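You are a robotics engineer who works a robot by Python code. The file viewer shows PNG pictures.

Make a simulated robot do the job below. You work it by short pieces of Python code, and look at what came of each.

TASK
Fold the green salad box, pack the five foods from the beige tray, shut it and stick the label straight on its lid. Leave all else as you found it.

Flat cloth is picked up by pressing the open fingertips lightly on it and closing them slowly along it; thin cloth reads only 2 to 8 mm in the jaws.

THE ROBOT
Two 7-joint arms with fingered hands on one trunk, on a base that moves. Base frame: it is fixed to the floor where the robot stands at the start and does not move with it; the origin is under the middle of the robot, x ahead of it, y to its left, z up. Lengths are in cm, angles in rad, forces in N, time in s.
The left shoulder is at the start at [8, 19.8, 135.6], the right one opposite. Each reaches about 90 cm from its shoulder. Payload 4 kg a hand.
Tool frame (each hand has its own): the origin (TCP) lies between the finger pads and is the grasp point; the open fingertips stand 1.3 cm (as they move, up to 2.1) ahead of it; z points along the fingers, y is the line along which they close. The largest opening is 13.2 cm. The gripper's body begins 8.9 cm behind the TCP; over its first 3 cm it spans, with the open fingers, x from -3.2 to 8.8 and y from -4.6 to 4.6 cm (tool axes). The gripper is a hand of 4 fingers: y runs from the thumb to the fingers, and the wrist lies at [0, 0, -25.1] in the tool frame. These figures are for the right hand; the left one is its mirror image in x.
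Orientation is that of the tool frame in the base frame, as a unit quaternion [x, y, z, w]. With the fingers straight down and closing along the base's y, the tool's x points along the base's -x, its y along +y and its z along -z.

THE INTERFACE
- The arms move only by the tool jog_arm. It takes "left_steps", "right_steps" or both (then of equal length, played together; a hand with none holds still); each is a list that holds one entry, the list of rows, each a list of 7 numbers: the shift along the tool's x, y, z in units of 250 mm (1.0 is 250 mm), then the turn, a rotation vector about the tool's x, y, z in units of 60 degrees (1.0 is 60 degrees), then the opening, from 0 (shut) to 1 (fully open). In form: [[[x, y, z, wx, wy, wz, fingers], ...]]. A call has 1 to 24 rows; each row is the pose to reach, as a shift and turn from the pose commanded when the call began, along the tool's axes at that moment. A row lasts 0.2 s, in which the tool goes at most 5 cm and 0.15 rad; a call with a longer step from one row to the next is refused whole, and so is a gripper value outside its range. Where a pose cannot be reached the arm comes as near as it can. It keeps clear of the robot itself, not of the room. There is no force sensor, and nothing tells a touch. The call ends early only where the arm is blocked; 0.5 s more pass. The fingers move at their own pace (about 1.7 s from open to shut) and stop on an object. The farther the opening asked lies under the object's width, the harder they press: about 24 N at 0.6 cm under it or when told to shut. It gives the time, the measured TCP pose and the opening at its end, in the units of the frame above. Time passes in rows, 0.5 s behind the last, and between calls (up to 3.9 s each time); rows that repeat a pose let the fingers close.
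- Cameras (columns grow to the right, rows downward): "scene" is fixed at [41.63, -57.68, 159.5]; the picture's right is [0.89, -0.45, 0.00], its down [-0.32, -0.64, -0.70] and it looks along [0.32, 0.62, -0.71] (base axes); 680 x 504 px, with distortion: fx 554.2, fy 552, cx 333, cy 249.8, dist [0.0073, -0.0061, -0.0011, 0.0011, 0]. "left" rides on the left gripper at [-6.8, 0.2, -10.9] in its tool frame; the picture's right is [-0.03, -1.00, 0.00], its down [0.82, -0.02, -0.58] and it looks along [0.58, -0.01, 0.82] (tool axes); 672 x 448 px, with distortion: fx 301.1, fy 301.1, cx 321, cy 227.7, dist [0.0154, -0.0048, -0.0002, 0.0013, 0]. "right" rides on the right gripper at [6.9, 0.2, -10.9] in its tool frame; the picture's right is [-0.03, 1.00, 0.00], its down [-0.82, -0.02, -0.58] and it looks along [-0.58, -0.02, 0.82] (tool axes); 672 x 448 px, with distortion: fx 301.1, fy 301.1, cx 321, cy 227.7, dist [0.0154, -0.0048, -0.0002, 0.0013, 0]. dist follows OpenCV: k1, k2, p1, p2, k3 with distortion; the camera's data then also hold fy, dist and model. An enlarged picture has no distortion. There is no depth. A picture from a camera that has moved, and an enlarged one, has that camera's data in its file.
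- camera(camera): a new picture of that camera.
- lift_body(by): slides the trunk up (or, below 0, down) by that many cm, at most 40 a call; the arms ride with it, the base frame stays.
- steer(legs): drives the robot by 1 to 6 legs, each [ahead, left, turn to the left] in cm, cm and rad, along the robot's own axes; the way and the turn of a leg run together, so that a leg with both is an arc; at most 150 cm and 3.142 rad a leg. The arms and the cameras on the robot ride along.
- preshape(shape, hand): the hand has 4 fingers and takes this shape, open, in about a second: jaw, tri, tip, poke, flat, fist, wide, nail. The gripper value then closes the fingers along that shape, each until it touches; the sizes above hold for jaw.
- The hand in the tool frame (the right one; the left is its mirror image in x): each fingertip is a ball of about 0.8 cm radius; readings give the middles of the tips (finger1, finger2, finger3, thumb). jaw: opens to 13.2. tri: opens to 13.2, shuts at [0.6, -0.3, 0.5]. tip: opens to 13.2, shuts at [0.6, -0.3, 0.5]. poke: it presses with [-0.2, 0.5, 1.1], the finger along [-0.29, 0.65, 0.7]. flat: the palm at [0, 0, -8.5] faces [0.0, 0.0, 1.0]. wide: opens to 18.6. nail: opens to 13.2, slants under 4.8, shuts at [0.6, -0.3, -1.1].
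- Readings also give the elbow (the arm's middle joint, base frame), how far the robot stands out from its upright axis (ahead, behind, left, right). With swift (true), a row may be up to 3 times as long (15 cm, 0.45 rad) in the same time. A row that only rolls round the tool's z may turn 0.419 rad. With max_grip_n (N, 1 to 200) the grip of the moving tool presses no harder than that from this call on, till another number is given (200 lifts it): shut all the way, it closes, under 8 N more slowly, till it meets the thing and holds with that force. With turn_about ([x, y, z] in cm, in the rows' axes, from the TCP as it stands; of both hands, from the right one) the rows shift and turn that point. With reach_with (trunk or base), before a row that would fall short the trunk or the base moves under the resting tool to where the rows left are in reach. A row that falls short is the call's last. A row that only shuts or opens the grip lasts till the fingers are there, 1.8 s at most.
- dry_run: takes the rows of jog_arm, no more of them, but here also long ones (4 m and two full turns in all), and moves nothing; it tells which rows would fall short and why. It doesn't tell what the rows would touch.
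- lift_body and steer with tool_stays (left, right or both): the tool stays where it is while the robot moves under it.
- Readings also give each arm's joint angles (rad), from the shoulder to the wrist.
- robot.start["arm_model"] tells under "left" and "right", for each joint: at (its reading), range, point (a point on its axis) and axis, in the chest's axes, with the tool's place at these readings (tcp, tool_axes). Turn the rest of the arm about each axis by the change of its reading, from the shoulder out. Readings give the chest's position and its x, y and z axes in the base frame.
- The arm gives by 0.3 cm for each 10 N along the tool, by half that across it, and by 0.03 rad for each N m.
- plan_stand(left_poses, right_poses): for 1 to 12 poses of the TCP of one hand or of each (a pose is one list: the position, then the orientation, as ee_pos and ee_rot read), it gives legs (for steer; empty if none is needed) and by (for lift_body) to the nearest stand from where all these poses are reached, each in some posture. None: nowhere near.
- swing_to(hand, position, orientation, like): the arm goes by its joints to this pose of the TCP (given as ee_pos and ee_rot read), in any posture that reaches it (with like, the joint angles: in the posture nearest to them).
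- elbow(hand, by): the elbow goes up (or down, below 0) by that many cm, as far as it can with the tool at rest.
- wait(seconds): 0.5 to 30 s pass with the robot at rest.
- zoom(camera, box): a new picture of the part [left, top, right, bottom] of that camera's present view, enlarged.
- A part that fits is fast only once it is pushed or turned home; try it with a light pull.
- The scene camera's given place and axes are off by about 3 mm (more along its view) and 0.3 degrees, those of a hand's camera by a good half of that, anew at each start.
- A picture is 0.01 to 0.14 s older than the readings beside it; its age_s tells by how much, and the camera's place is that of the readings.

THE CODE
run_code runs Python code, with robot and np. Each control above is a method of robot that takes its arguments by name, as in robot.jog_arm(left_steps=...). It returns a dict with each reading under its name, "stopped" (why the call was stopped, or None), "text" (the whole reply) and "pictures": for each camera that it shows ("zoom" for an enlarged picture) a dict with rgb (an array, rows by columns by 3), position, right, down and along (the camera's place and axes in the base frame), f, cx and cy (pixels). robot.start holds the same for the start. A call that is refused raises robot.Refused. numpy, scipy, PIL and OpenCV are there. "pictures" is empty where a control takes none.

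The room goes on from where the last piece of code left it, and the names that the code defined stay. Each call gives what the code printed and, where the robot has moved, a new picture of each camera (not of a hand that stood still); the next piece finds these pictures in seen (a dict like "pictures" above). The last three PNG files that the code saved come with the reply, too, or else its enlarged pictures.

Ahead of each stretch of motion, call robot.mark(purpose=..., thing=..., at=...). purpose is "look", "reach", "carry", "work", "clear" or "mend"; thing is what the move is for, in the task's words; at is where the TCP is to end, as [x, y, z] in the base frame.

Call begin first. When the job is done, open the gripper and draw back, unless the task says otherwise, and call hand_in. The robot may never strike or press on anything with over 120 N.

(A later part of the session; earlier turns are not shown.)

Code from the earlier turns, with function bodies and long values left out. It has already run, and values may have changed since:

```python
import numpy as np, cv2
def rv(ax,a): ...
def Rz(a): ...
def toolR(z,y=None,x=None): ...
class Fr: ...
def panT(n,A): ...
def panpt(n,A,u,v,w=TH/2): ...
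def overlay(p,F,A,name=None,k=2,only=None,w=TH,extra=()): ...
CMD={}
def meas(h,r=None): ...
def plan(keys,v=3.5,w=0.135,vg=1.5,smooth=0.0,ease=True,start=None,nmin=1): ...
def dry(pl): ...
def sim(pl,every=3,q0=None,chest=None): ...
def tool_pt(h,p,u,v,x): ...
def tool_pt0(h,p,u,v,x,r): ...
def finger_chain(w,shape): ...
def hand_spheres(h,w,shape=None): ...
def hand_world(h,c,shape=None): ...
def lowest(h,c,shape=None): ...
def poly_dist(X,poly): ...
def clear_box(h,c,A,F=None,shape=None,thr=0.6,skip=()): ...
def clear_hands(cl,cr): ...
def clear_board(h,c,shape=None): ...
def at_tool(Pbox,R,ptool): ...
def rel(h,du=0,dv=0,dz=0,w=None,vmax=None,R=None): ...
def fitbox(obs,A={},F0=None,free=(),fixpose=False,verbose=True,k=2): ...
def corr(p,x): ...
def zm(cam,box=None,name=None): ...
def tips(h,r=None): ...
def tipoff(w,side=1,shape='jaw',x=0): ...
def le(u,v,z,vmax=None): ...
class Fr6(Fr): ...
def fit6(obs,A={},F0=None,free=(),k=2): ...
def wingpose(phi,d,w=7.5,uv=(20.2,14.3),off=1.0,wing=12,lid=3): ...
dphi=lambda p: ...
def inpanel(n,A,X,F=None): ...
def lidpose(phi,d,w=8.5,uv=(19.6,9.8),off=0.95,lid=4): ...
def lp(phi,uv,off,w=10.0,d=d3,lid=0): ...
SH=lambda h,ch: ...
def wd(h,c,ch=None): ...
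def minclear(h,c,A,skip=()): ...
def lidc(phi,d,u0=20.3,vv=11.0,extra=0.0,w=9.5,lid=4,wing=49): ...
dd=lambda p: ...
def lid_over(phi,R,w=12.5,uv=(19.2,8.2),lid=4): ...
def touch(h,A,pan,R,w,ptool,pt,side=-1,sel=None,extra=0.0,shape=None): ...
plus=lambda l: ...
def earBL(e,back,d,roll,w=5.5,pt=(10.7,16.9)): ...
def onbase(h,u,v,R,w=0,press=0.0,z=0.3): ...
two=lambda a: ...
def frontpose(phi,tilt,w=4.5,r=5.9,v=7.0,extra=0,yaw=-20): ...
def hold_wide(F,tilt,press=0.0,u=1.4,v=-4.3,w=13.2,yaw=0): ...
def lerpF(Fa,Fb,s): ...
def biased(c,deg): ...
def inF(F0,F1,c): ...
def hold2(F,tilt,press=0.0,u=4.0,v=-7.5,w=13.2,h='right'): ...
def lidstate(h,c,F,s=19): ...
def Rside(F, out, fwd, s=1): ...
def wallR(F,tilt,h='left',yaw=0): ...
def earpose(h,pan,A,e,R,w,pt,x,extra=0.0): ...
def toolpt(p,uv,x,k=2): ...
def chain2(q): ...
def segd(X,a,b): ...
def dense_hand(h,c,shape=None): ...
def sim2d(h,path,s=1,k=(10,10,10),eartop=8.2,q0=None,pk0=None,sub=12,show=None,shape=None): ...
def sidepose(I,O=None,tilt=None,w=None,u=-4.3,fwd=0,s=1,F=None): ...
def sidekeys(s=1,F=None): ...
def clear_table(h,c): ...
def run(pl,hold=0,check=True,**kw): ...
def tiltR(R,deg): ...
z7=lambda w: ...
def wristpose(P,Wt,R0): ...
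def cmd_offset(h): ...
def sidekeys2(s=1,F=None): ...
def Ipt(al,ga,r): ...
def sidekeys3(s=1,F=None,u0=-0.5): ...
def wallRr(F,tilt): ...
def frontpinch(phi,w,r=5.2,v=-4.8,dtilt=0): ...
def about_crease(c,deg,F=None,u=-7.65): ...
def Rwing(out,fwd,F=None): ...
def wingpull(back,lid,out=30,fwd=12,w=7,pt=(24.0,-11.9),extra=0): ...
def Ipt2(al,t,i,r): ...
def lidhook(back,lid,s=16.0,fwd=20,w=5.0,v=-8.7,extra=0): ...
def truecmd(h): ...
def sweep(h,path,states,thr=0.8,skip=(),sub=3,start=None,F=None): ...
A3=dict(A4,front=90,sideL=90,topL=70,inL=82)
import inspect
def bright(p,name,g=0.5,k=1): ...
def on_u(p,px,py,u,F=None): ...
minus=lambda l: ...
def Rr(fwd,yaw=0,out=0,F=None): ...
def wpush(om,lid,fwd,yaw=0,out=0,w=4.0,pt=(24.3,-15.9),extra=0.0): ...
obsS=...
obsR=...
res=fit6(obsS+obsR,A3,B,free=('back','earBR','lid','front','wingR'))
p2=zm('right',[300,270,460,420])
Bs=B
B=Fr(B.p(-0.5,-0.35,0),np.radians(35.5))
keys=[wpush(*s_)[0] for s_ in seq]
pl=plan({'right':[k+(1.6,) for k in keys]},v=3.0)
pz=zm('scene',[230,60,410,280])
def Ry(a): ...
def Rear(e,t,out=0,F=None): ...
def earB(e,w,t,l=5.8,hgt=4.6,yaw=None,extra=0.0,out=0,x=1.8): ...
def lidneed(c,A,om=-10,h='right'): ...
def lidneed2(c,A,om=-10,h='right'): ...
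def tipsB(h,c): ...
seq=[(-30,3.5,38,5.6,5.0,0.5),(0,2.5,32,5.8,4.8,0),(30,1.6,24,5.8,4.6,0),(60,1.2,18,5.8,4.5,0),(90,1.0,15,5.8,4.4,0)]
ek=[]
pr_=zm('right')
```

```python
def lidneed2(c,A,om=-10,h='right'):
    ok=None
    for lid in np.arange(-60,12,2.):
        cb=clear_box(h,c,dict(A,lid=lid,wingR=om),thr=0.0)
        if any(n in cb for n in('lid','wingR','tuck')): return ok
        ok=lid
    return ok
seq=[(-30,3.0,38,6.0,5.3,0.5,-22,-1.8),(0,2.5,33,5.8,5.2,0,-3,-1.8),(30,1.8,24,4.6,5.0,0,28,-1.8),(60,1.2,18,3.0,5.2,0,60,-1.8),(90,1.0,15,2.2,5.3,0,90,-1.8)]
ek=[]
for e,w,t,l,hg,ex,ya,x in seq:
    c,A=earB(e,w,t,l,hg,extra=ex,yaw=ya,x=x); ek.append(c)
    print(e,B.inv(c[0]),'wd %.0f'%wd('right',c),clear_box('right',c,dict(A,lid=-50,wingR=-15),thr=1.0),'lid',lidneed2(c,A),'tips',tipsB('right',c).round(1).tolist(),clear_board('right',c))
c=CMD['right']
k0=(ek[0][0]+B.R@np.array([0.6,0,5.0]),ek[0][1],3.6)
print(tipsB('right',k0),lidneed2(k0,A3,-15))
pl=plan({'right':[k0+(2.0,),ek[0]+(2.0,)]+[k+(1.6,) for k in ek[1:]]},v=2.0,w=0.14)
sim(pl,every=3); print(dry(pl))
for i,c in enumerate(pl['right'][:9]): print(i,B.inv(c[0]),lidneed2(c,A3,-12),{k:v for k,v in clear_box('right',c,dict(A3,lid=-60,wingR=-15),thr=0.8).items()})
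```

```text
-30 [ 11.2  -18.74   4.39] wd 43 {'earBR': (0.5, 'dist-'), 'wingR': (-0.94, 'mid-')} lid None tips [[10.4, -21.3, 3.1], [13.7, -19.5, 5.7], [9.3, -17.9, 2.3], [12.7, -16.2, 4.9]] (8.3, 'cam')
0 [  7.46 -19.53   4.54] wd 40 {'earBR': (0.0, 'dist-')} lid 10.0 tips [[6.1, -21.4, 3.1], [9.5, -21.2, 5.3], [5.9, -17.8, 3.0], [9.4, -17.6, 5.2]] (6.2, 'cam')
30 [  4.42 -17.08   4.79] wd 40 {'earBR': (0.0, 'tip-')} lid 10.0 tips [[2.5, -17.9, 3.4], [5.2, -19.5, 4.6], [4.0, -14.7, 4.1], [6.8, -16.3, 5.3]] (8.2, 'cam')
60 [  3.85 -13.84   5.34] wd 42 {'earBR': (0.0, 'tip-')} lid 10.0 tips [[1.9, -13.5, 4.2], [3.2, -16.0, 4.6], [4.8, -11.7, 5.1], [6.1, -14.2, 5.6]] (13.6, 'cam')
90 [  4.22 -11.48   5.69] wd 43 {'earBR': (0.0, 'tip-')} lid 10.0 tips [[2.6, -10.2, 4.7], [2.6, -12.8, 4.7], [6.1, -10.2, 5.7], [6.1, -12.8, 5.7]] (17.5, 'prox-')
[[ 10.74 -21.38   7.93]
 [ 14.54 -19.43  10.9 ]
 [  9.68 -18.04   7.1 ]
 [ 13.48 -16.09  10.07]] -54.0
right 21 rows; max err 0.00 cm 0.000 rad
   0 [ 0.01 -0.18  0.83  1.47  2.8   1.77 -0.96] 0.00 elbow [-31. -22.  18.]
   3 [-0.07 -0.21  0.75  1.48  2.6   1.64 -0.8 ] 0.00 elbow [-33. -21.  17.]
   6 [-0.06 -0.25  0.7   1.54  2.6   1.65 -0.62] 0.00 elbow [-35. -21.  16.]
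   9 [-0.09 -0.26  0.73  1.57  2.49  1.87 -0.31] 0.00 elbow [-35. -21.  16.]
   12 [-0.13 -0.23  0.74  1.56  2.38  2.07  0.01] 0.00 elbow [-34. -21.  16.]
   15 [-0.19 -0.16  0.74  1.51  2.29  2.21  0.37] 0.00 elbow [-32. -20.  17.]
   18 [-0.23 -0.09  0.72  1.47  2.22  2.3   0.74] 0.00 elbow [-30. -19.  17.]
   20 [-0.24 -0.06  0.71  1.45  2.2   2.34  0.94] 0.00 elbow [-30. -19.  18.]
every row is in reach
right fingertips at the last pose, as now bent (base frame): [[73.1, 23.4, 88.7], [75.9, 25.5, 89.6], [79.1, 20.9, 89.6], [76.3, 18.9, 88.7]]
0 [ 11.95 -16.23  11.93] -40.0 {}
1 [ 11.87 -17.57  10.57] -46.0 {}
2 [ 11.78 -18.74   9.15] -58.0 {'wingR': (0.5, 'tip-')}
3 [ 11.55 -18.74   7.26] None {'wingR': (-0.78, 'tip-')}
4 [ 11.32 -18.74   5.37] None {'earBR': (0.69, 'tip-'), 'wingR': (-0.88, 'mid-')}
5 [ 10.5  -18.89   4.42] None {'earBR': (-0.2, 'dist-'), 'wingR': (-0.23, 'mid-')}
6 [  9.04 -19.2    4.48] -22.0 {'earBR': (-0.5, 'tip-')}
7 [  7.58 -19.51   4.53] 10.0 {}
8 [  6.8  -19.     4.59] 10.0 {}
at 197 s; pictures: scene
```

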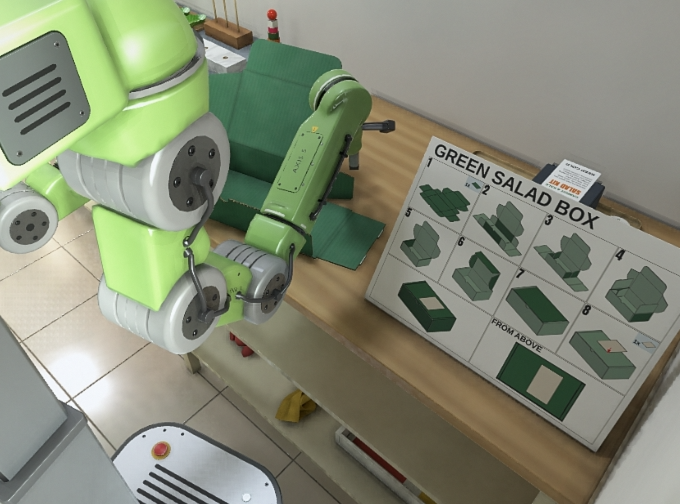

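```python
k1=wpush(-8,-22,41,17,0,pt=(23.5,-16.2))[0]
k2=wpush(0,-6,39,4,0,pt=(22.0,-16.4))[0]
for k in (k1,k2): print(B.inv(k[0]),tipsB('right',k).round(1).tolist(),wd('right',k),clear_box('right',k,dict(A3,lid=-50,wingR=-15),thr=1.0))
robot.mark(purpose='reach',thing='right rear ear of the salad box',at=list(map(float,k2[0])))
r=run(plan({'right':[k1+(1.0,),k2+(1.0,)]},v=1.0))
pr_=zm('right'); overlay(pr_,B,dict(A3,lid=-12,wingR=-5),'o1.png')
pz=zm('scene',[180,30,410,280]); overlay(pz,Bs,dict(A3,wingR=-5,lid=-12),'o2.png')
```

```text
[  9.5  -15.27  13.56] [[8.3, -17.5, 11.3], [12.4, -16.3, 15.0], [7.3, -14.1, 11.3], [11.3, -12.8, 15.0]] 37.36037610108946 {}
[  6.5  -14.78  13.12] [[4.8, -16.7, 11.0], [9.1, -16.4, 14.5], [4.5, -13.1, 11.0], [8.9, -12.8, 14.5]] 34.982610561633884 {}
left box [-2.86 11.5   3.42] meas-cmd [-0.04 -0.18  1.12] rot [ 0.19 -0.59  0.12] w 2.22 q [-0.2  -0.45  1.07  1.38  0.78 -2.28 -0.53]
right box [  6.56 -14.81  13.08] meas-cmd [ 0.06 -0.03 -0.04] rot [-0.01 -0.42  0.08] w 4.02 q [-0.17 -0.38  0.9   1.68  2.49  1.84 -0.49]
t 199.3 chest [26.99, -1.38, 129.59] stopped None
at 199 s; pictures: scene, right, o1.png, o2.png
```

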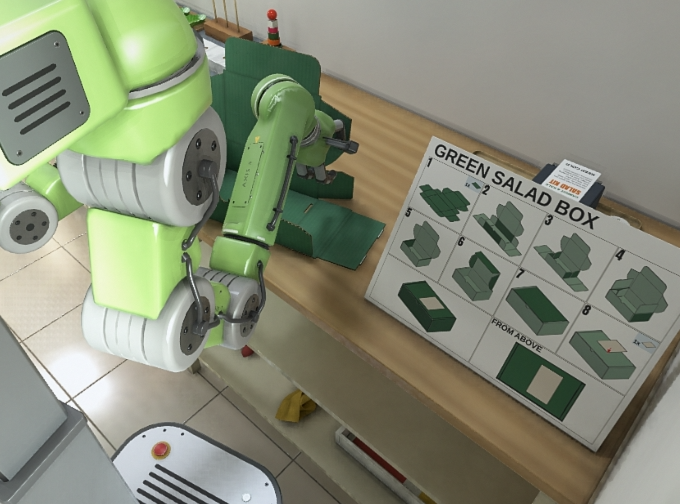

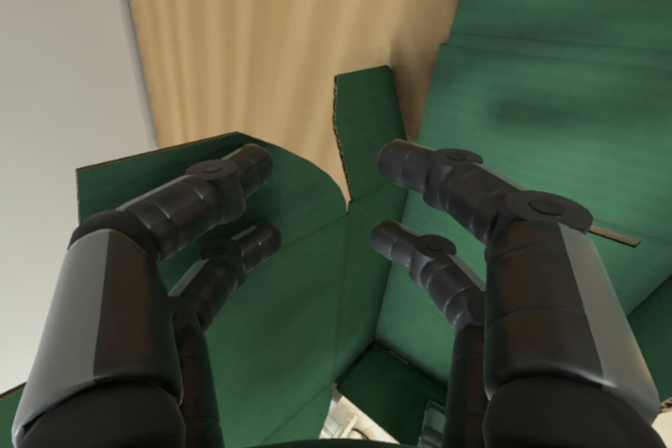

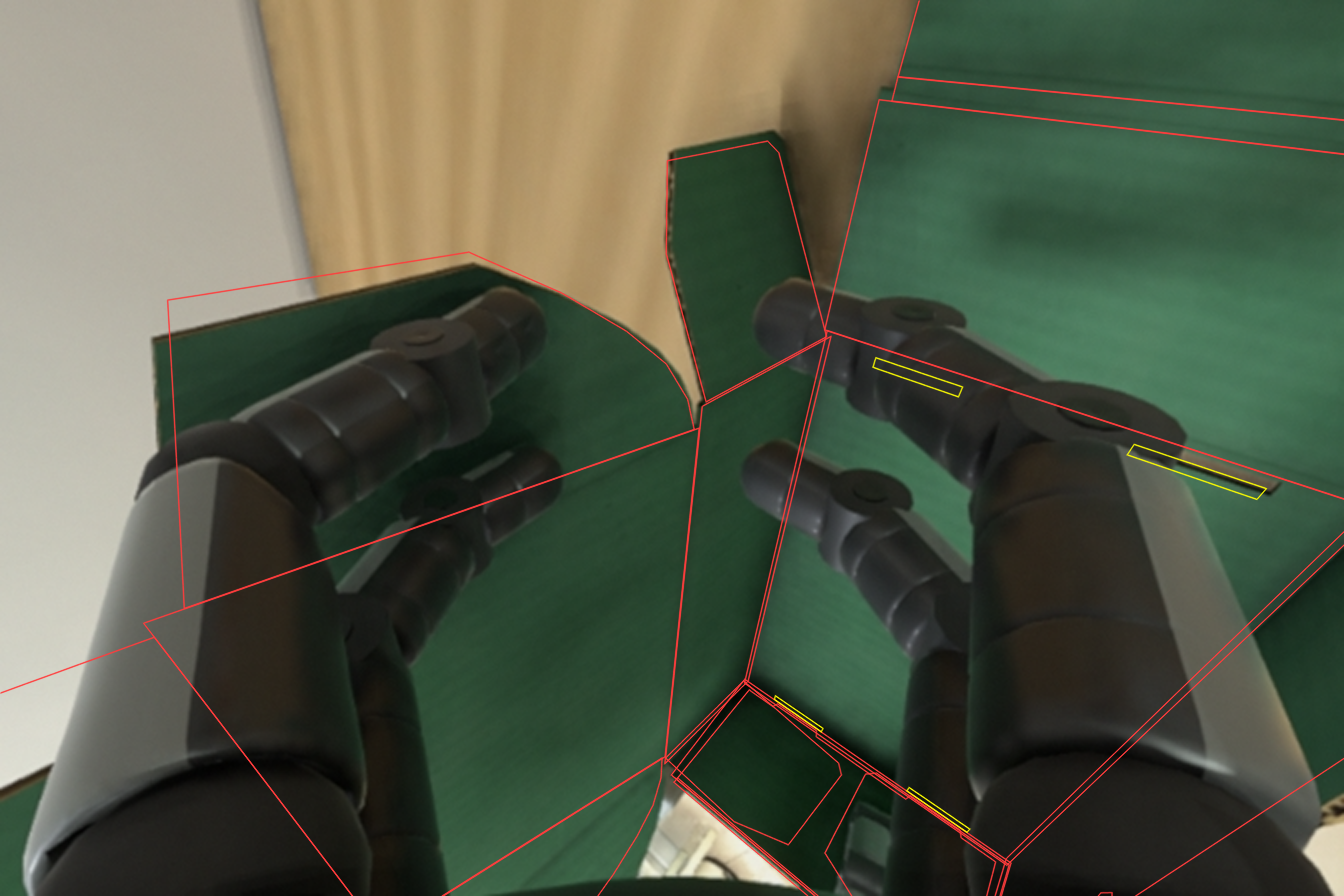

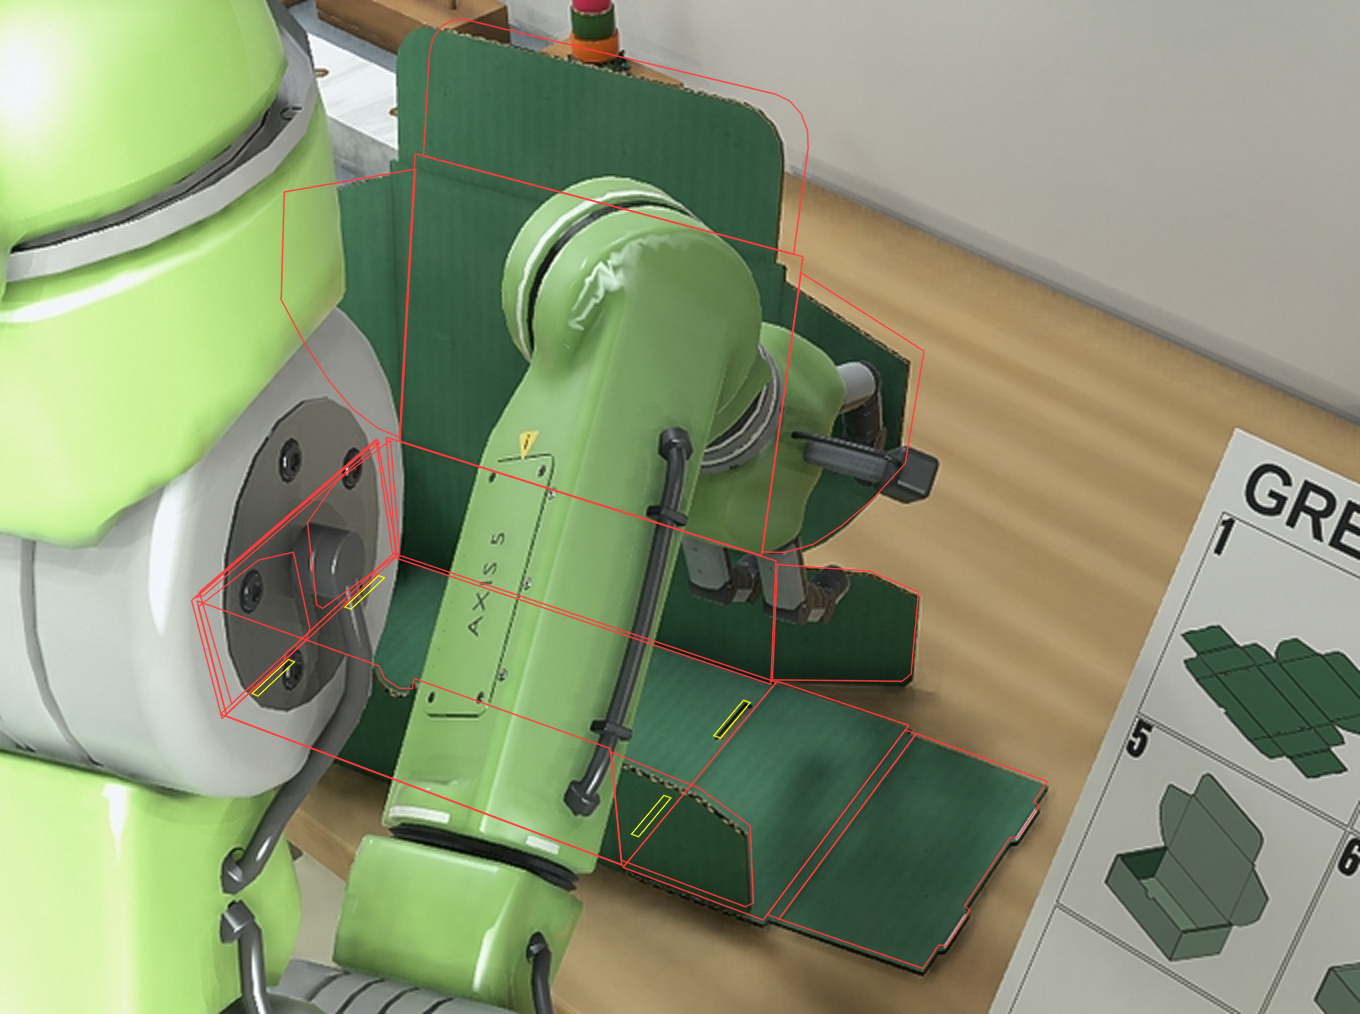

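```python
obsS=[(pz,'lid',(30.05,-11.0),(784,265)),(pz,'lid',(30.05,11.0),(392,162)),(pz,'wingR',(27.1,-17.6),(908,362)),(pz,'wingR',(29.3,-11.0),(786,283))]
F,AA=fitbox(obsS,dict(A3,lid=-6,wingR=0),Bs,free=('lid','wingR'),fixpose=True)
obsR=[(pr_,'wingR',(27.1,-17.6),(155,342)),(pr_,'wingR',(21.6,-17.6),(473,267)),(pr_,'earBR',(13.4,-19.05),(672,154)),(pr_,'earBR',(8.4,-19.05),(772,132)),(pr_,'sideR',(7.75,-19.7),(882,88)),(pr_,'base',(-5.55,-11.25),(1273,494)),(pr_,'back',(15.1,-11.83),(703,404))]
F2,A2=fitbox(obsR,dict(A3,lid=-6,wingR=0),B,free=('lid','wingR','earBR'))
print(clear_box('right',meas('right'),A2,F2,thr=2))
p2=zm('right',[130,110,300,230]); bright(p2,'z2.png',0.5,1.5)
```

```text
pose [66.11 29.53 83.95] 35.78 deg in old frame [0. 0. 0.] {'lid': np.float64(-4.8), 'wingR': np.float64(-1.4)} res [0.   0.11 0.11 0.19]
pose [65.85 28.53 83.95] 36.10 deg in old frame [-0.3  -0.32  0.  ] {'lid': np.float64(2.2), 'wingR': np.float64(-15.8), 'earBR': np.float64(-29.9)} res [0.27 0.18 0.04 0.07 0.11 0.14 0.14]
Traceback (most recent call last):
  File "code181", line 5, in <module>
    print(clear_box('right',meas('right'),A2,F2,thr=2))
          ~~~~~~~~~^^^^^^^^^^^^^^^^^^^^^^^^^^^^^^^^^^^
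IndexError: tuple index out of range
at 199 s; pictures: none, as the robot has not moved
```

```python
p2=zm('right',[130,110,300,230]); bright(p2,'z2.png',0.5,1.5)
p3=zm('scene',[310,110,360,170]); bright(p3,'z3.png',0.7,1.2)
print(clear_box('right',CMD['right'],dict(A3,lid=-4.8,wingR=-3),B,thr=2))
```

```text
{'lid': (1.14, 'tip-'), 'wingR': (0.14, 'tip-')}
at 199 s; pictures: z2.png, z3.png
```

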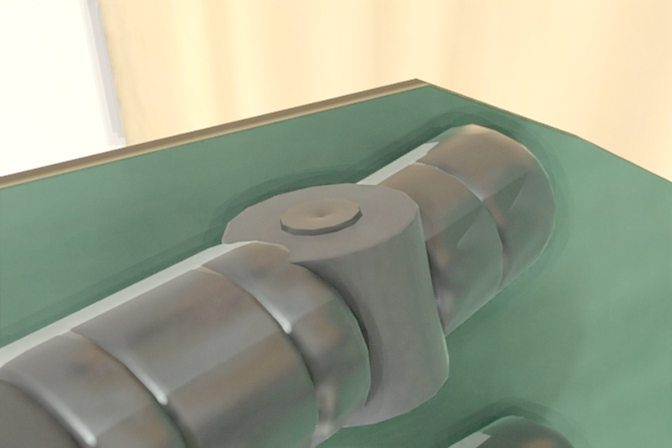

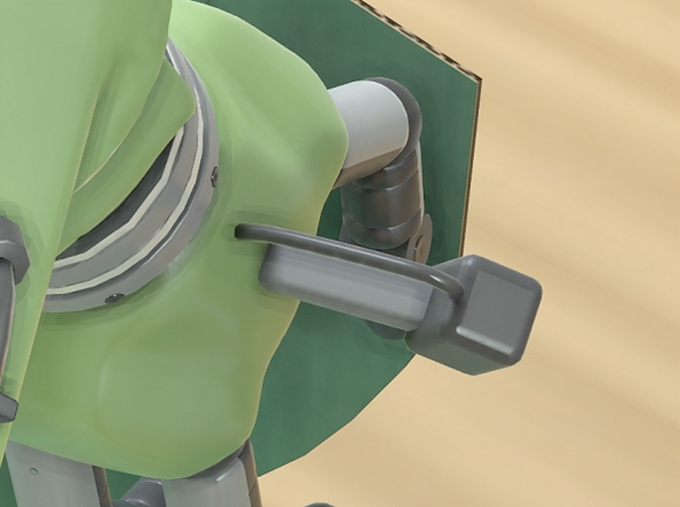

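```python
k3=(B.p(4.3,-16.2,12.0),Rear(2,35),3.6)
print(tipsB('right',k3).round(1).tolist(),wd('right',k3),clear_box('right',k3,dict(A3,lid=-5,wingR=0),thr=3.0))
r=run(plan({'right':[k3+(0.8,)]},v=0.8))
pr_=zm('right'); overlay(pr_,B,dict(A3,lid=-5,wingR=0),'o1.png')
pz=zm('scene',[180,30,410,280]); overlay(pz,Bs,dict(A3,wingR=0,lid=-5),'o2.png')
```

```text
[[2.4, -17.9, 10.1], [6.7, -18.1, 13.0], [2.5, -14.3, 10.1], [6.8, -14.5, 13.1]] 34.17006103578754 {'wingR': (1.9, 'tip-')}
left box [-2.86 11.5   3.42] meas-cmd [-0.04 -0.18  1.12] rot [ 0.19 -0.59  0.12] w 2.22 q [-0.2  -0.45  1.07  1.38  0.78 -2.28 -0.53]
right box [  4.2  -16.16  11.82] meas-cmd [-0.1   0.04 -0.18] rot [ 0.2  -0.19  0.1 ] w 3.6 q [-0.16 -0.42  0.93  1.68  2.41  1.94 -0.45]
t 200.6 chest [26.99, -1.38, 129.59] stopped None
at 201 s; pictures: scene, right, o1.png, o2.png
```

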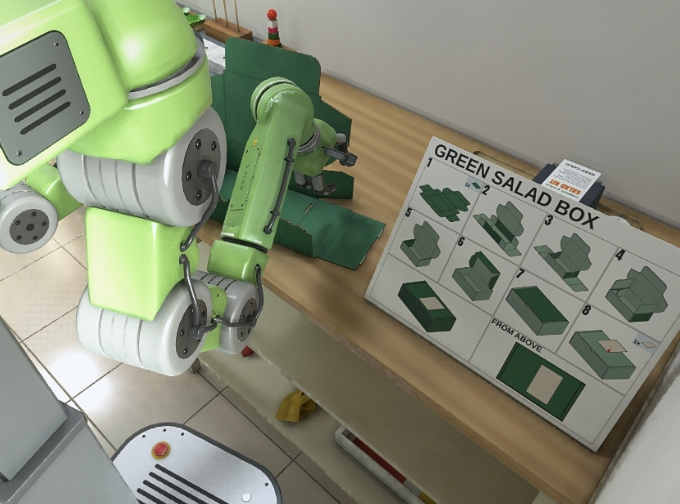

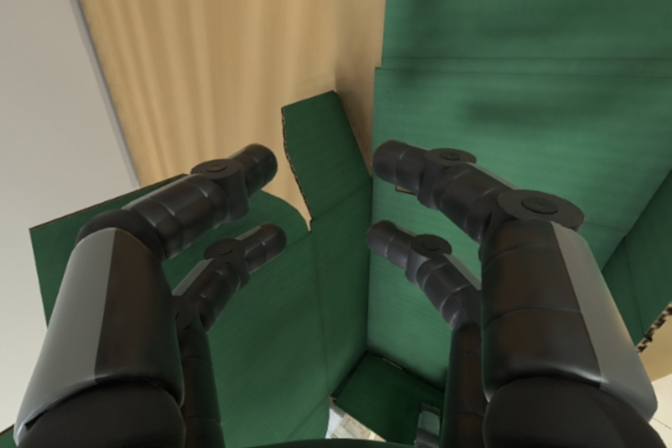

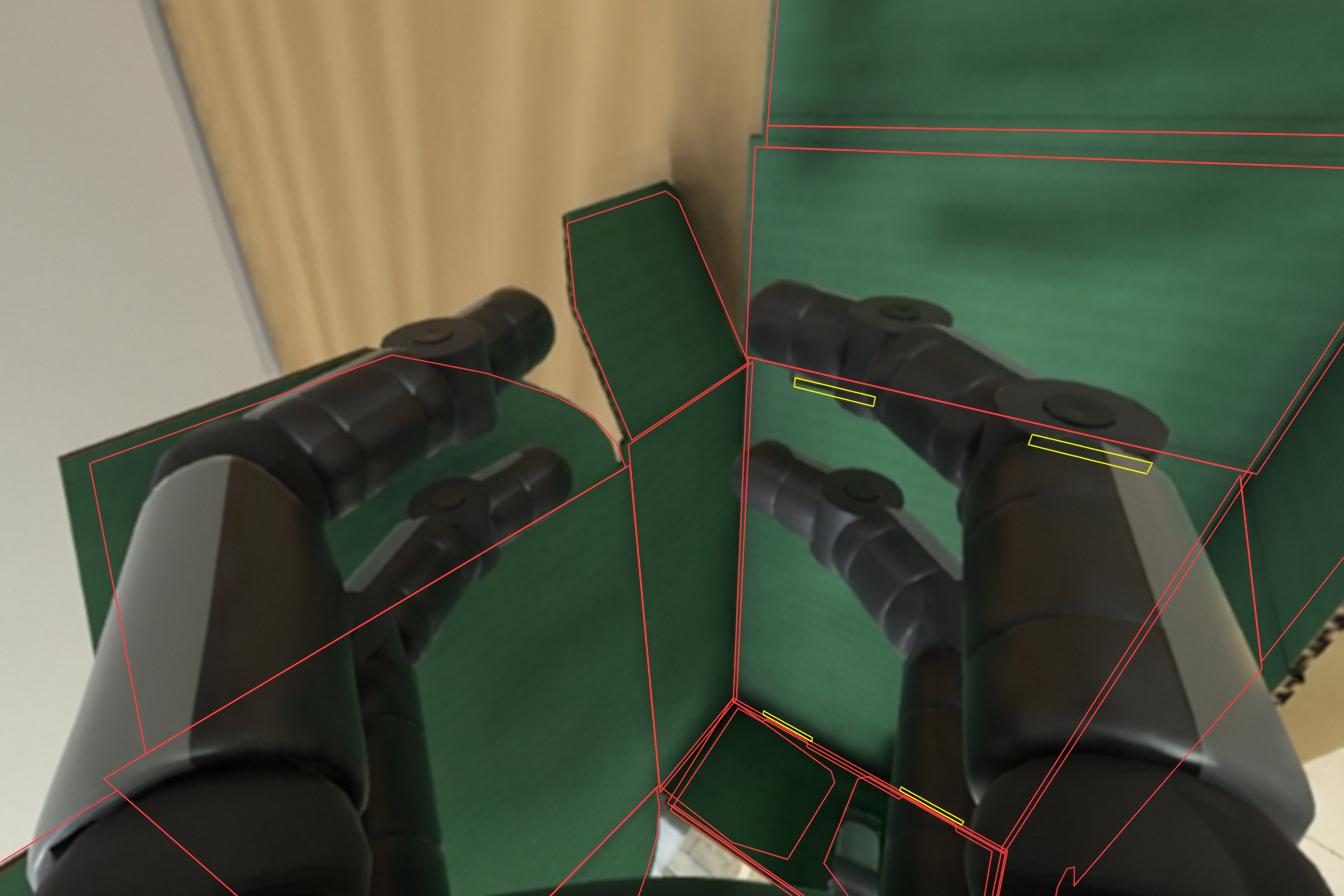

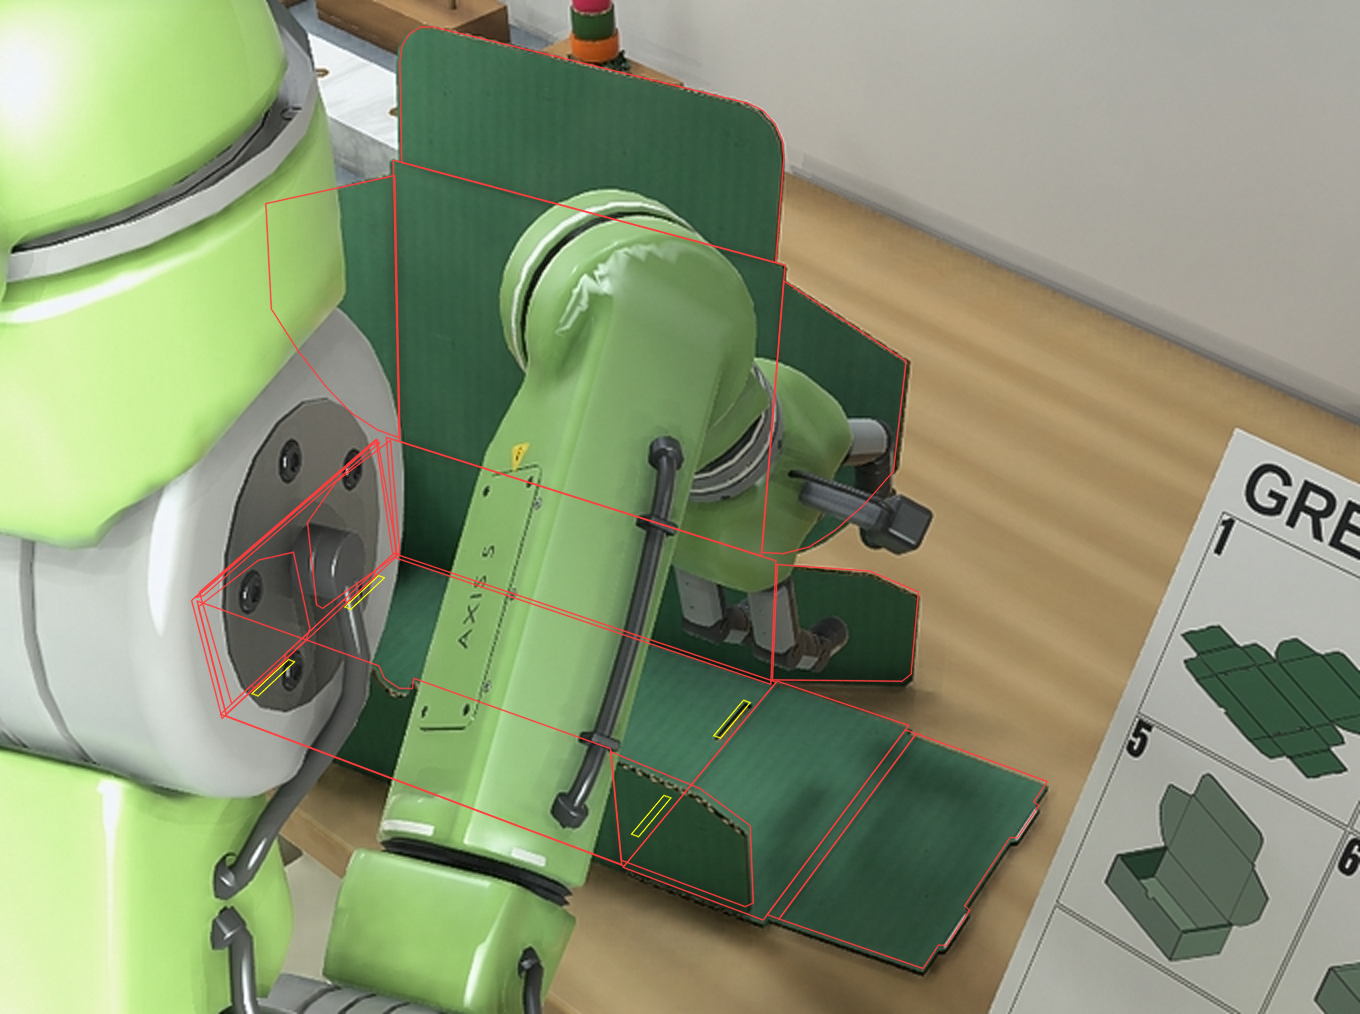

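```python
A3.update(lid=-5,wingR=0); B=Fr(B.p(-0.1,-0.25,0),B.th)
seq=[(-30,3.6,38,6.3,4.9,0.5,10,-1.8,7),(0,2.8,32,5.9,5.0,0,14,-1.8,4),(30,1.8,24,4.7,5.0,0,34,-1.8,1),(60,1.2,18,3.0,5.2,0,60,-1.8,0),(90,1.0,15,2.2,5.3,0,90,-1.8,0)]
ek=[];sts=[]
for e,w,t,l,hg,ex,ya,x,ou in seq:
    c,A=earB(e,w,t,l,hg,extra=ex,yaw=ya,x=x,out=ou); ek.append(c); sts.append(A)
    print(e,B.inv(c[0]),'wd %.0f'%wd('right',c),clear_box('right',c,A,thr=1.0),'tips',tipsB('right',c).round(1).tolist(),clear_board('right',c))
k0=(B.p(7.0,-20.3,9.6),Rear(7,38,4),3.6)
k1=(ek[0][0]+B.R@np.array([-0.3,-1.0,3.3]),ek[0][1],3.6)
pl=plan({'right':[k0,k1,ek[0]+(2.0,)]},v=2.6,w=0.14)
sim(pl,every=3); print(dry(pl)); sweep('right',pl['right'],[A3],thr=0.8)
for c in pl['right']: print(B.inv(c[0]),clear_board('right',c))
```

```text
-30 [ 10.44 -17.46   2.93] wd 43 {'earBR': (-0.36, 'tip+'), 'sideR': (-0.11, 'dist+'), 'topR': (0.51, 'dist+'), 'wingR': (-0.06, 'prox-')} tips [[8.5, -18.5, 0.6], [12.5, -19.8, 3.6], [9.0, -15.0, 1.4], [13.0, -16.3, 4.5]] (7.2, 'cam')
0 [  6.92 -18.88   3.96] wd 40 {'earBR': (0.0, 'dist-'), 'topR': (1.0, 'tip+')} tips [[5.0, -20.0, 2.1], [8.6, -21.2, 4.3], [5.7, -16.5, 2.8], [9.4, -17.7, 5.0]] (5.6, 'cam')
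30 [  4.31 -16.91   4.76] wd 40 {'earBR': (0.0, 'tip-')} tips [[2.3, -17.4, 3.3], [4.9, -19.3, 4.4], [4.1, -14.5, 4.2], [6.7, -16.4, 5.3]] (8.1, 'cam')
60 [  3.85 -13.84   5.34] wd 41 {'earBR': (0.0, 'tip-')} tips [[1.9, -13.5, 4.2], [3.2, -16.0, 4.6], [4.8, -11.7, 5.1], [6.1, -14.2, 5.6]] (13.3, 'cam')
90 [  4.22 -11.48   5.69] wd 43 {'earBR': (0.0, 'tip-')} tips [[2.6, -10.2, 4.7], [2.6, -12.8, 4.7], [6.1, -10.2, 5.7], [6.1, -12.8, 5.7]] (17.3, 'prox-')
right 7 rows; max err 0.00 cm 0.000 rad
   0 [-0.12 -0.4   0.9   1.69  2.46  1.91 -0.44] 0.00 elbow [-36. -21.  17.]
   3 [ 0.   -0.27  0.71  1.62  2.71  1.68 -0.29] 0.00 elbow [-35. -21.  16.]
   6 [-0.03 -0.2   0.58  1.56  2.77  1.51 -0.17] 0.00 elbow [-35. -21.  15.]
every row is in reach
right fingertips at the last pose, as now bent (base frame): [[83.7, 18.6, 84.5], [82.0, 21.7, 85.4], [86.0, 23.0, 88.4], [87.7, 19.9, 87.6]]
  row 1 {'wingR': (0.21, 'dist-')}
  row 2 {'wingR': (0.07, 'mid-')}
  row 3 {'wingR': (0.08, 'prox-')}
  row 4 {'wingR': (-0.45, 'prox-'), 'earBR': (0.59, 'tip+')}
  row 5 {'earBR': (-0.02, 'tip+'), 'wingR': (-0.37, 'prox-'), 'sideR': (0.59, 'tip+')}
  row 6 {'earBR': (-0.33, 'tip+'), 'sideR': (-0.11, 'dist+'), 'wingR': (-0.2, 'prox-'), 'topR': (0.51, 'dist+')}
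[  4.98 -16.92  11.46] (8.1, 'cam')
[  6.15 -18.87  10.39] (5.9, 'cam')
[  7.42 -20.05   9.14] (4.4, 'cam')
[  9.01 -19.12   7.44] (5.4, 'cam')
[ 10.19 -18.3    5.69] (6.4, 'cam')
[ 10.36 -17.74   3.85] (6.9, 'cam')
[ 10.44 -17.46   2.93] (7.2, 'cam')
at 201 s; pictures: scene
```

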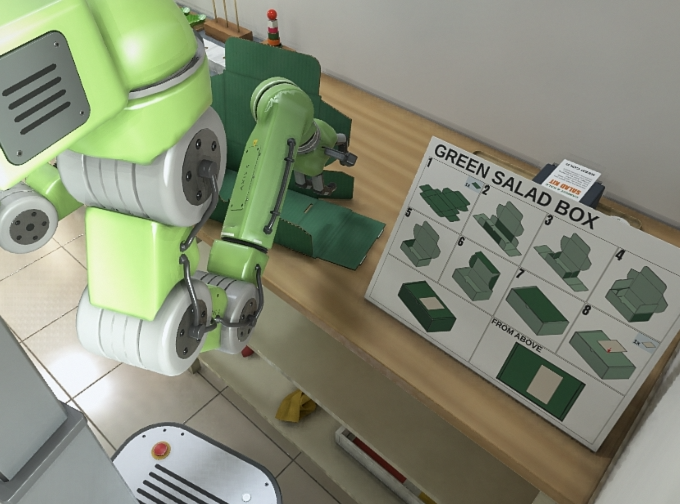

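```python
import itertools
res=[]
for t,ou,ya,w in itertools.product((15,22,28,34),(0,4,8),(-12,0,12),(3.0,4.2,5.5)):
    c,A=earB(-30,w,t,6.4,5.1,extra=0.4,yaw=ya,x=-1.8,out=ou)
    cb=clear_box('right',c,A,thr=3)
    P,rad,lab=hand_world('right',c); Pb=B.inv(P); low=(Pb[:,2]-rad).min()
    pl_m=np.array([l.endswith('+') for l in lab]); 
    T=panT('earBR',A); loc=(Pb-T[1])@T[0]; near=(loc[pl_m,2]-rad[pl_m]-0.3).min()
    res.append((round(cb.get('wingR',(3,))[0],2),round(low,2),round(near,2),t,ou,ya,w,clear_board('right',c)[0]))
res=[r_ for r_ in res if r_[1]>0.9 and r_[2]>0.3]
for r_ in sorted(res,reverse=True)[:12]: print(r_)
```

```text
(-0.3, np.float64(0.94), np.float64(1.91), 28, 8, -12, 4.2, 6.5)
(-0.45, np.float64(1.18), np.float64(0.71), 34, 8, -12, 3.0, 6.5)
(-0.51, np.float64(1.59), np.float64(0.41), 22, 8, 12, 3.0, 7.1)
(-0.55, np.float64(1.25), np.float64(0.65), 28, 8, 0, 3.0, 6.6)
(-0.58, np.float64(0.91), np.float64(1.51), 28, 4, 0, 4.2, 7.2)
(-0.59, np.float64(1.06), np.float64(0.38), 34, 4, 0, 3.0, 7.1)
(-0.61, np.float64(1.61), np.float64(3.78), 15, 8, -12, 5.5, 6.5)
(-0.62, np.float64(1.69), np.float64(1.01), 22, 8, 0, 3.0, 6.7)
(-0.63, np.float64(1.15), np.float64(2.05), 28, 4, -12, 4.2, 7.0)
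(-0.65, np.float64(1.53), np.float64(1.09), 28, 8, -12, 3.0, 6.6)
(-0.65, np.float64(1.18), np.float64(1.07), 22, 8, 12, 4.2, 7.1)
(-0.66, np.float64(1.57), np.float64(3.16), 15, 8, 0, 5.5, 6.7)
at 201 s; pictures: none, as the robot has not moved
```

```python
seq=[(-30,3.4,28,6.4,5.1,0.4,-4,-1.8,8),(0,2.8,28,6.0,5.1,0,10,-1.8,5),(30,1.8,23,4.7,5.0,0,34,-1.8,1),(60,1.2,18,3.0,5.2,0,60,-1.8,0),(90,1.0,15,2.2,5.3,0,90,-1.8,0)]
ek=[];sts=[]
for e,w,t,l,hg,ex,ya,x,ou in seq:
    c,A=earB(e,w,t,l,hg,extra=ex,yaw=ya,x=x,out=ou); ek.append(c); sts.append(A)
    print(e,B.inv(c[0]),'wd %.0f'%wd('right',c),clear_box('right',c,A,thr=1.0),'tips',tipsB('right',c).round(1).tolist(),clear_board('right',c))
k0=(B.p(6.8,-20.4,9.8),Rear(0,33,3),3.4)
k1=(ek[0][0]+B.R@np.array([-0.1,-1.3,3.3]),ek[0][1],3.4)
pl=plan({'right':[k0,k1,ek[0]+(2.0,)]},v=2.6,w=0.14)
sim(pl,every=3); print(dry(pl)); sweep('right',pl['right'],[A3],thr=0.8)
for c in pl['right']: print(B.inv(c[0]),clear_board('right',c))
```

```text
-30 [ 10.42 -18.46   3.75] wd 44 {'earBR': (0.4, 'dist-'), 'wingR': (-0.5, 'prox-')} tips [[8.6, -20.2, 1.9], [13.0, -20.2, 4.3], [8.3, -16.6, 2.3], [12.7, -16.6, 4.7]] (6.5, 'cam')
0 [  6.87 -19.15   4.25] wd 41 {'earBR': (0.0, 'dist-')} tips [[4.9, -20.4, 2.5], [8.7, -21.3, 4.5], [5.5, -16.9, 3.1], [9.3, -17.8, 5.1]] (5.3, 'cam')
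30 [  4.3  -16.91   4.8 ] wd 40 {'earBR': (0.0, 'tip-')} tips [[2.3, -17.4, 3.4], [4.9, -19.3, 4.5], [4.1, -14.5, 4.2], [6.7, -16.4, 5.3]] (8.1, 'cam')
60 [  3.85 -13.84   5.34] wd 41 {'earBR': (0.0, 'tip-')} tips [[1.9, -13.5, 4.2], [3.2, -16.0, 4.6], [4.8, -11.7, 5.1], [6.1, -14.2, 5.6]] (13.3, 'cam')
90 [  4.22 -11.48   5.69] wd 43 {'earBR': (0.0, 'tip-')} tips [[2.6, -10.2, 4.7], [2.6, -12.8, 4.7], [6.1, -10.2, 5.7], [6.1, -12.8, 5.7]] (17.3, 'prox-')
right 7 rows; max err 0.00 cm 0.000 rad
   0 [-0.12 -0.4   0.92  1.67  2.44  1.94 -0.49] 0.00 elbow [-36. -21.  17.]
   3 [ 0.04 -0.2   0.82  1.46  2.63  1.91 -0.63] 0.00 elbow [-32. -22.  18.]
   6 [ 0.02 -0.12  0.7   1.4   2.7   1.79 -0.57] 0.00 elbow [-31. -22.  17.]
every row is in reach
right fingertips at the last pose, as now bent (base frame): [[84.6, 17.2, 85.7], [82.3, 20.0, 86.2], [86.1, 22.7, 88.7], [88.3, 19.9, 88.3]]
  row 1 {'wingR': (0.28, 'dist-')}
  row 2 {'wingR': (-0.01, 'mid-')}
  row 3 {'wingR': (-0.12, 'prox-')}
  row 4 {'wingR': (-0.31, 'prox-')}
  row 5 {'earBR': (0.19, 'tip-'), 'wingR': (-0.5, 'prox-')}
  row 6 {'earBR': (0.31, 'dist-'), 'wingR': (-0.5, 'prox-')}
[  4.93 -16.93  11.51] (8.2, 'cam')
[  5.99 -18.9   10.54] (5.9, 'cam')
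[  7.26 -20.32   9.44] (4.4, 'cam')
[  9.16 -19.97   7.96] (4.9, 'cam')
[ 10.34 -19.49   6.37] (5.5, 'cam')
[ 10.4  -18.8    4.62] (6.2, 'cam')
[ 10.42 -18.46   3.75] (6.5, 'cam')
at 201 s; pictures: scene
```

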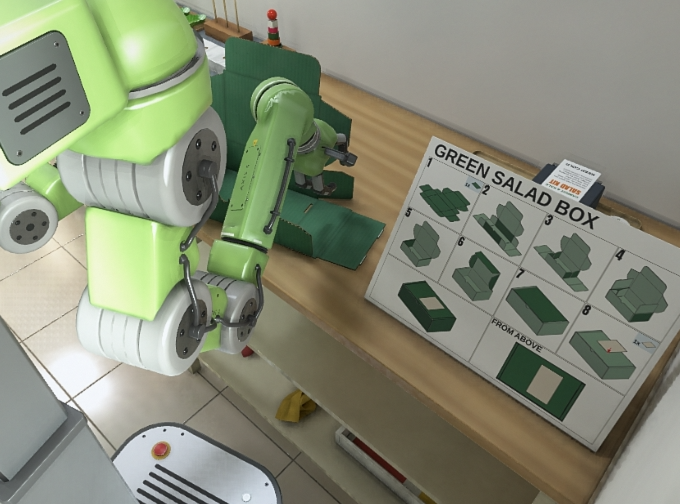

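```python
robot.mark(purpose='reach',thing='right rear ear of the salad box',at=list(map(float,ek[0][0])))
r=run(pl)
pr_=zm('right'); overlay(pr_,B,A3,'o1.png')
```

```text
left box [-2.75 11.75  3.42] meas-cmd [-0.03 -0.19  1.12] rot [ 0.19 -0.59  0.12] w 2.22 q [-0.2  -0.45  1.07  1.38  0.78 -2.28 -0.53]
right box [ 10.5  -18.41   3.71] meas-cmd [ 0.08  0.05 -0.04] rot [ 0.17  0.02 -0.22] w 3.44 q [ 0.02 -0.15  0.75  1.37  2.71  1.78 -0.56]
t 202.4 chest [27.02, -1.37, 129.59] stopped None
at 202 s; pictures: scene, right, o1.png
```

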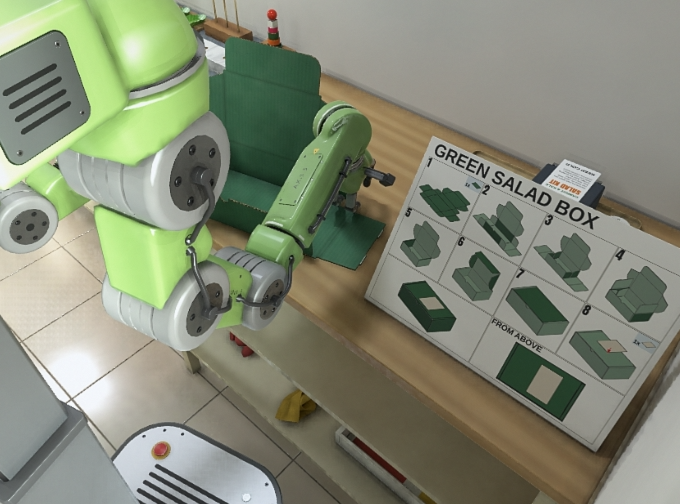

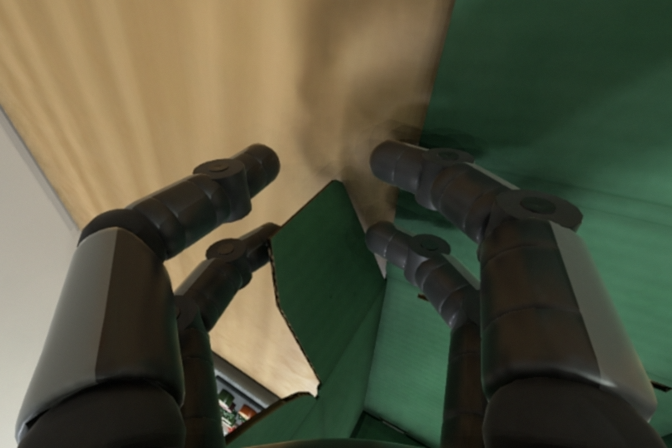

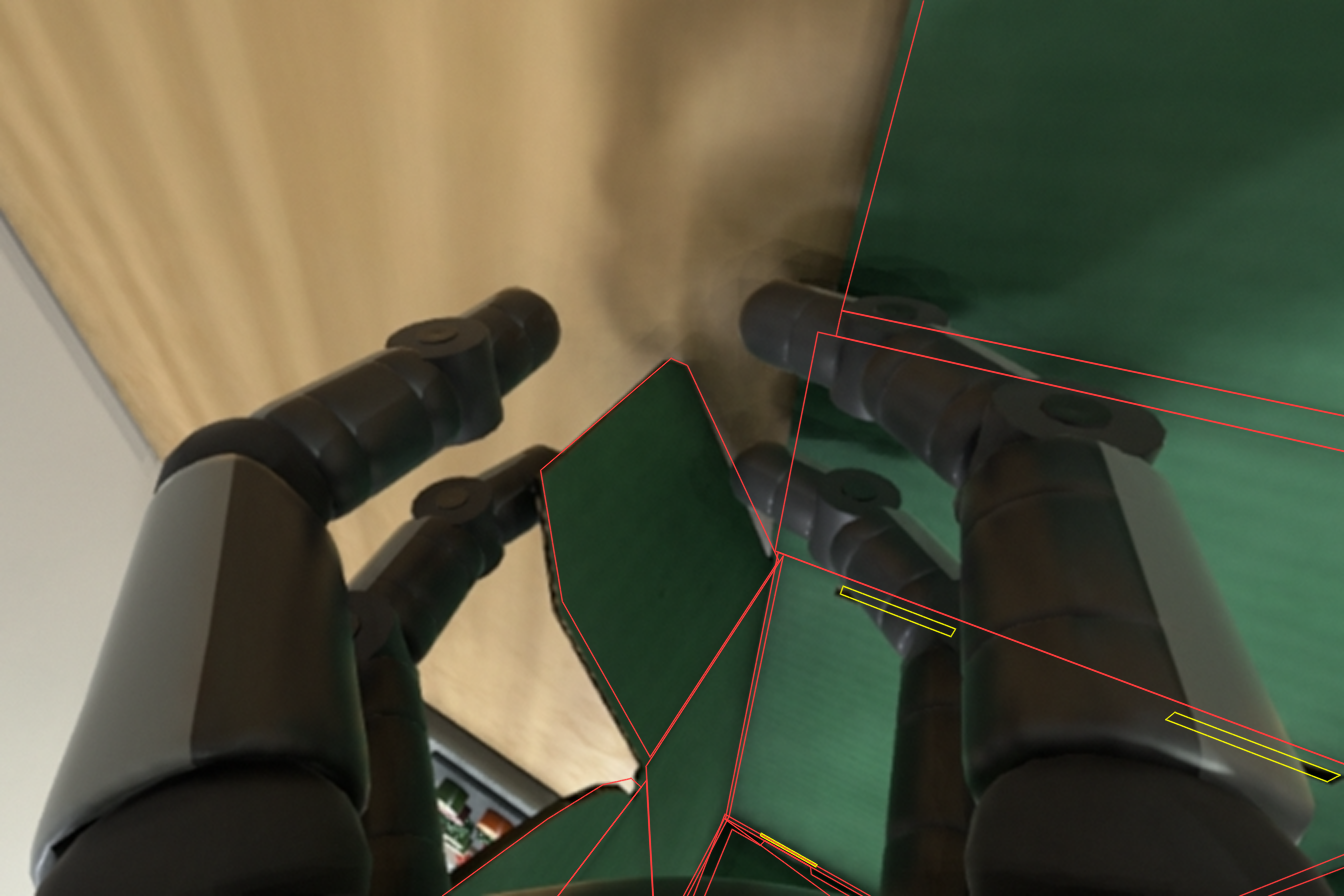

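```python
Af=dict(A3,earBR=90)
Rf=Rear(90,15)
kp=(at_tool(panpt('earBR',Af,7.65+4.9,-11.83-4.0),Rf,[0,0,0.5]),Rf,0.0)
print(B.inv(kp[0]),B.inv(ek[-1][0]))
ek2=[k+(1.8,) for k in ek[1:-1]]+[(kp[0],kp[1],0.8,1.8),kp]
pl=plan({'right':ek2},v=2.0,w=0.145)
print(len(pl['right']))
robot.mark(purpose='work',thing='right rear ear of the salad box: fold it in',at=list(map(float,kp[0])))
r=run(pl,hold=1)
pr_=zm('right'); overlay(pr_,B,Af,'o1.png')
p1=zm('left',[290,150,410,230]); bright(p1,'z1.png',0.6,1.2)
```

```text
[  4.12 -11.83   5.97] [  4.22 -11.48   5.69]
14
left box [-2.6  11.91  3.49] meas-cmd [ 0.12 -0.02  1.19] rot [ 0.09 -0.7   0.83] w 2.2 q [-0.2  -0.45  1.07  1.38  0.78 -2.28 -0.53]
right box [  4.17 -11.77   5.94] meas-cmd [ 0.05  0.06 -0.03] rot [-0.13  0.06  0.44] w 1.86 q [-0.23 -0.11  0.78  1.43  2.21  2.34  0.92]
t 210.6 chest [27.12, -1.3, 129.66] stopped None
at 212 s; pictures: scene, right, o1.png, z1.png
```

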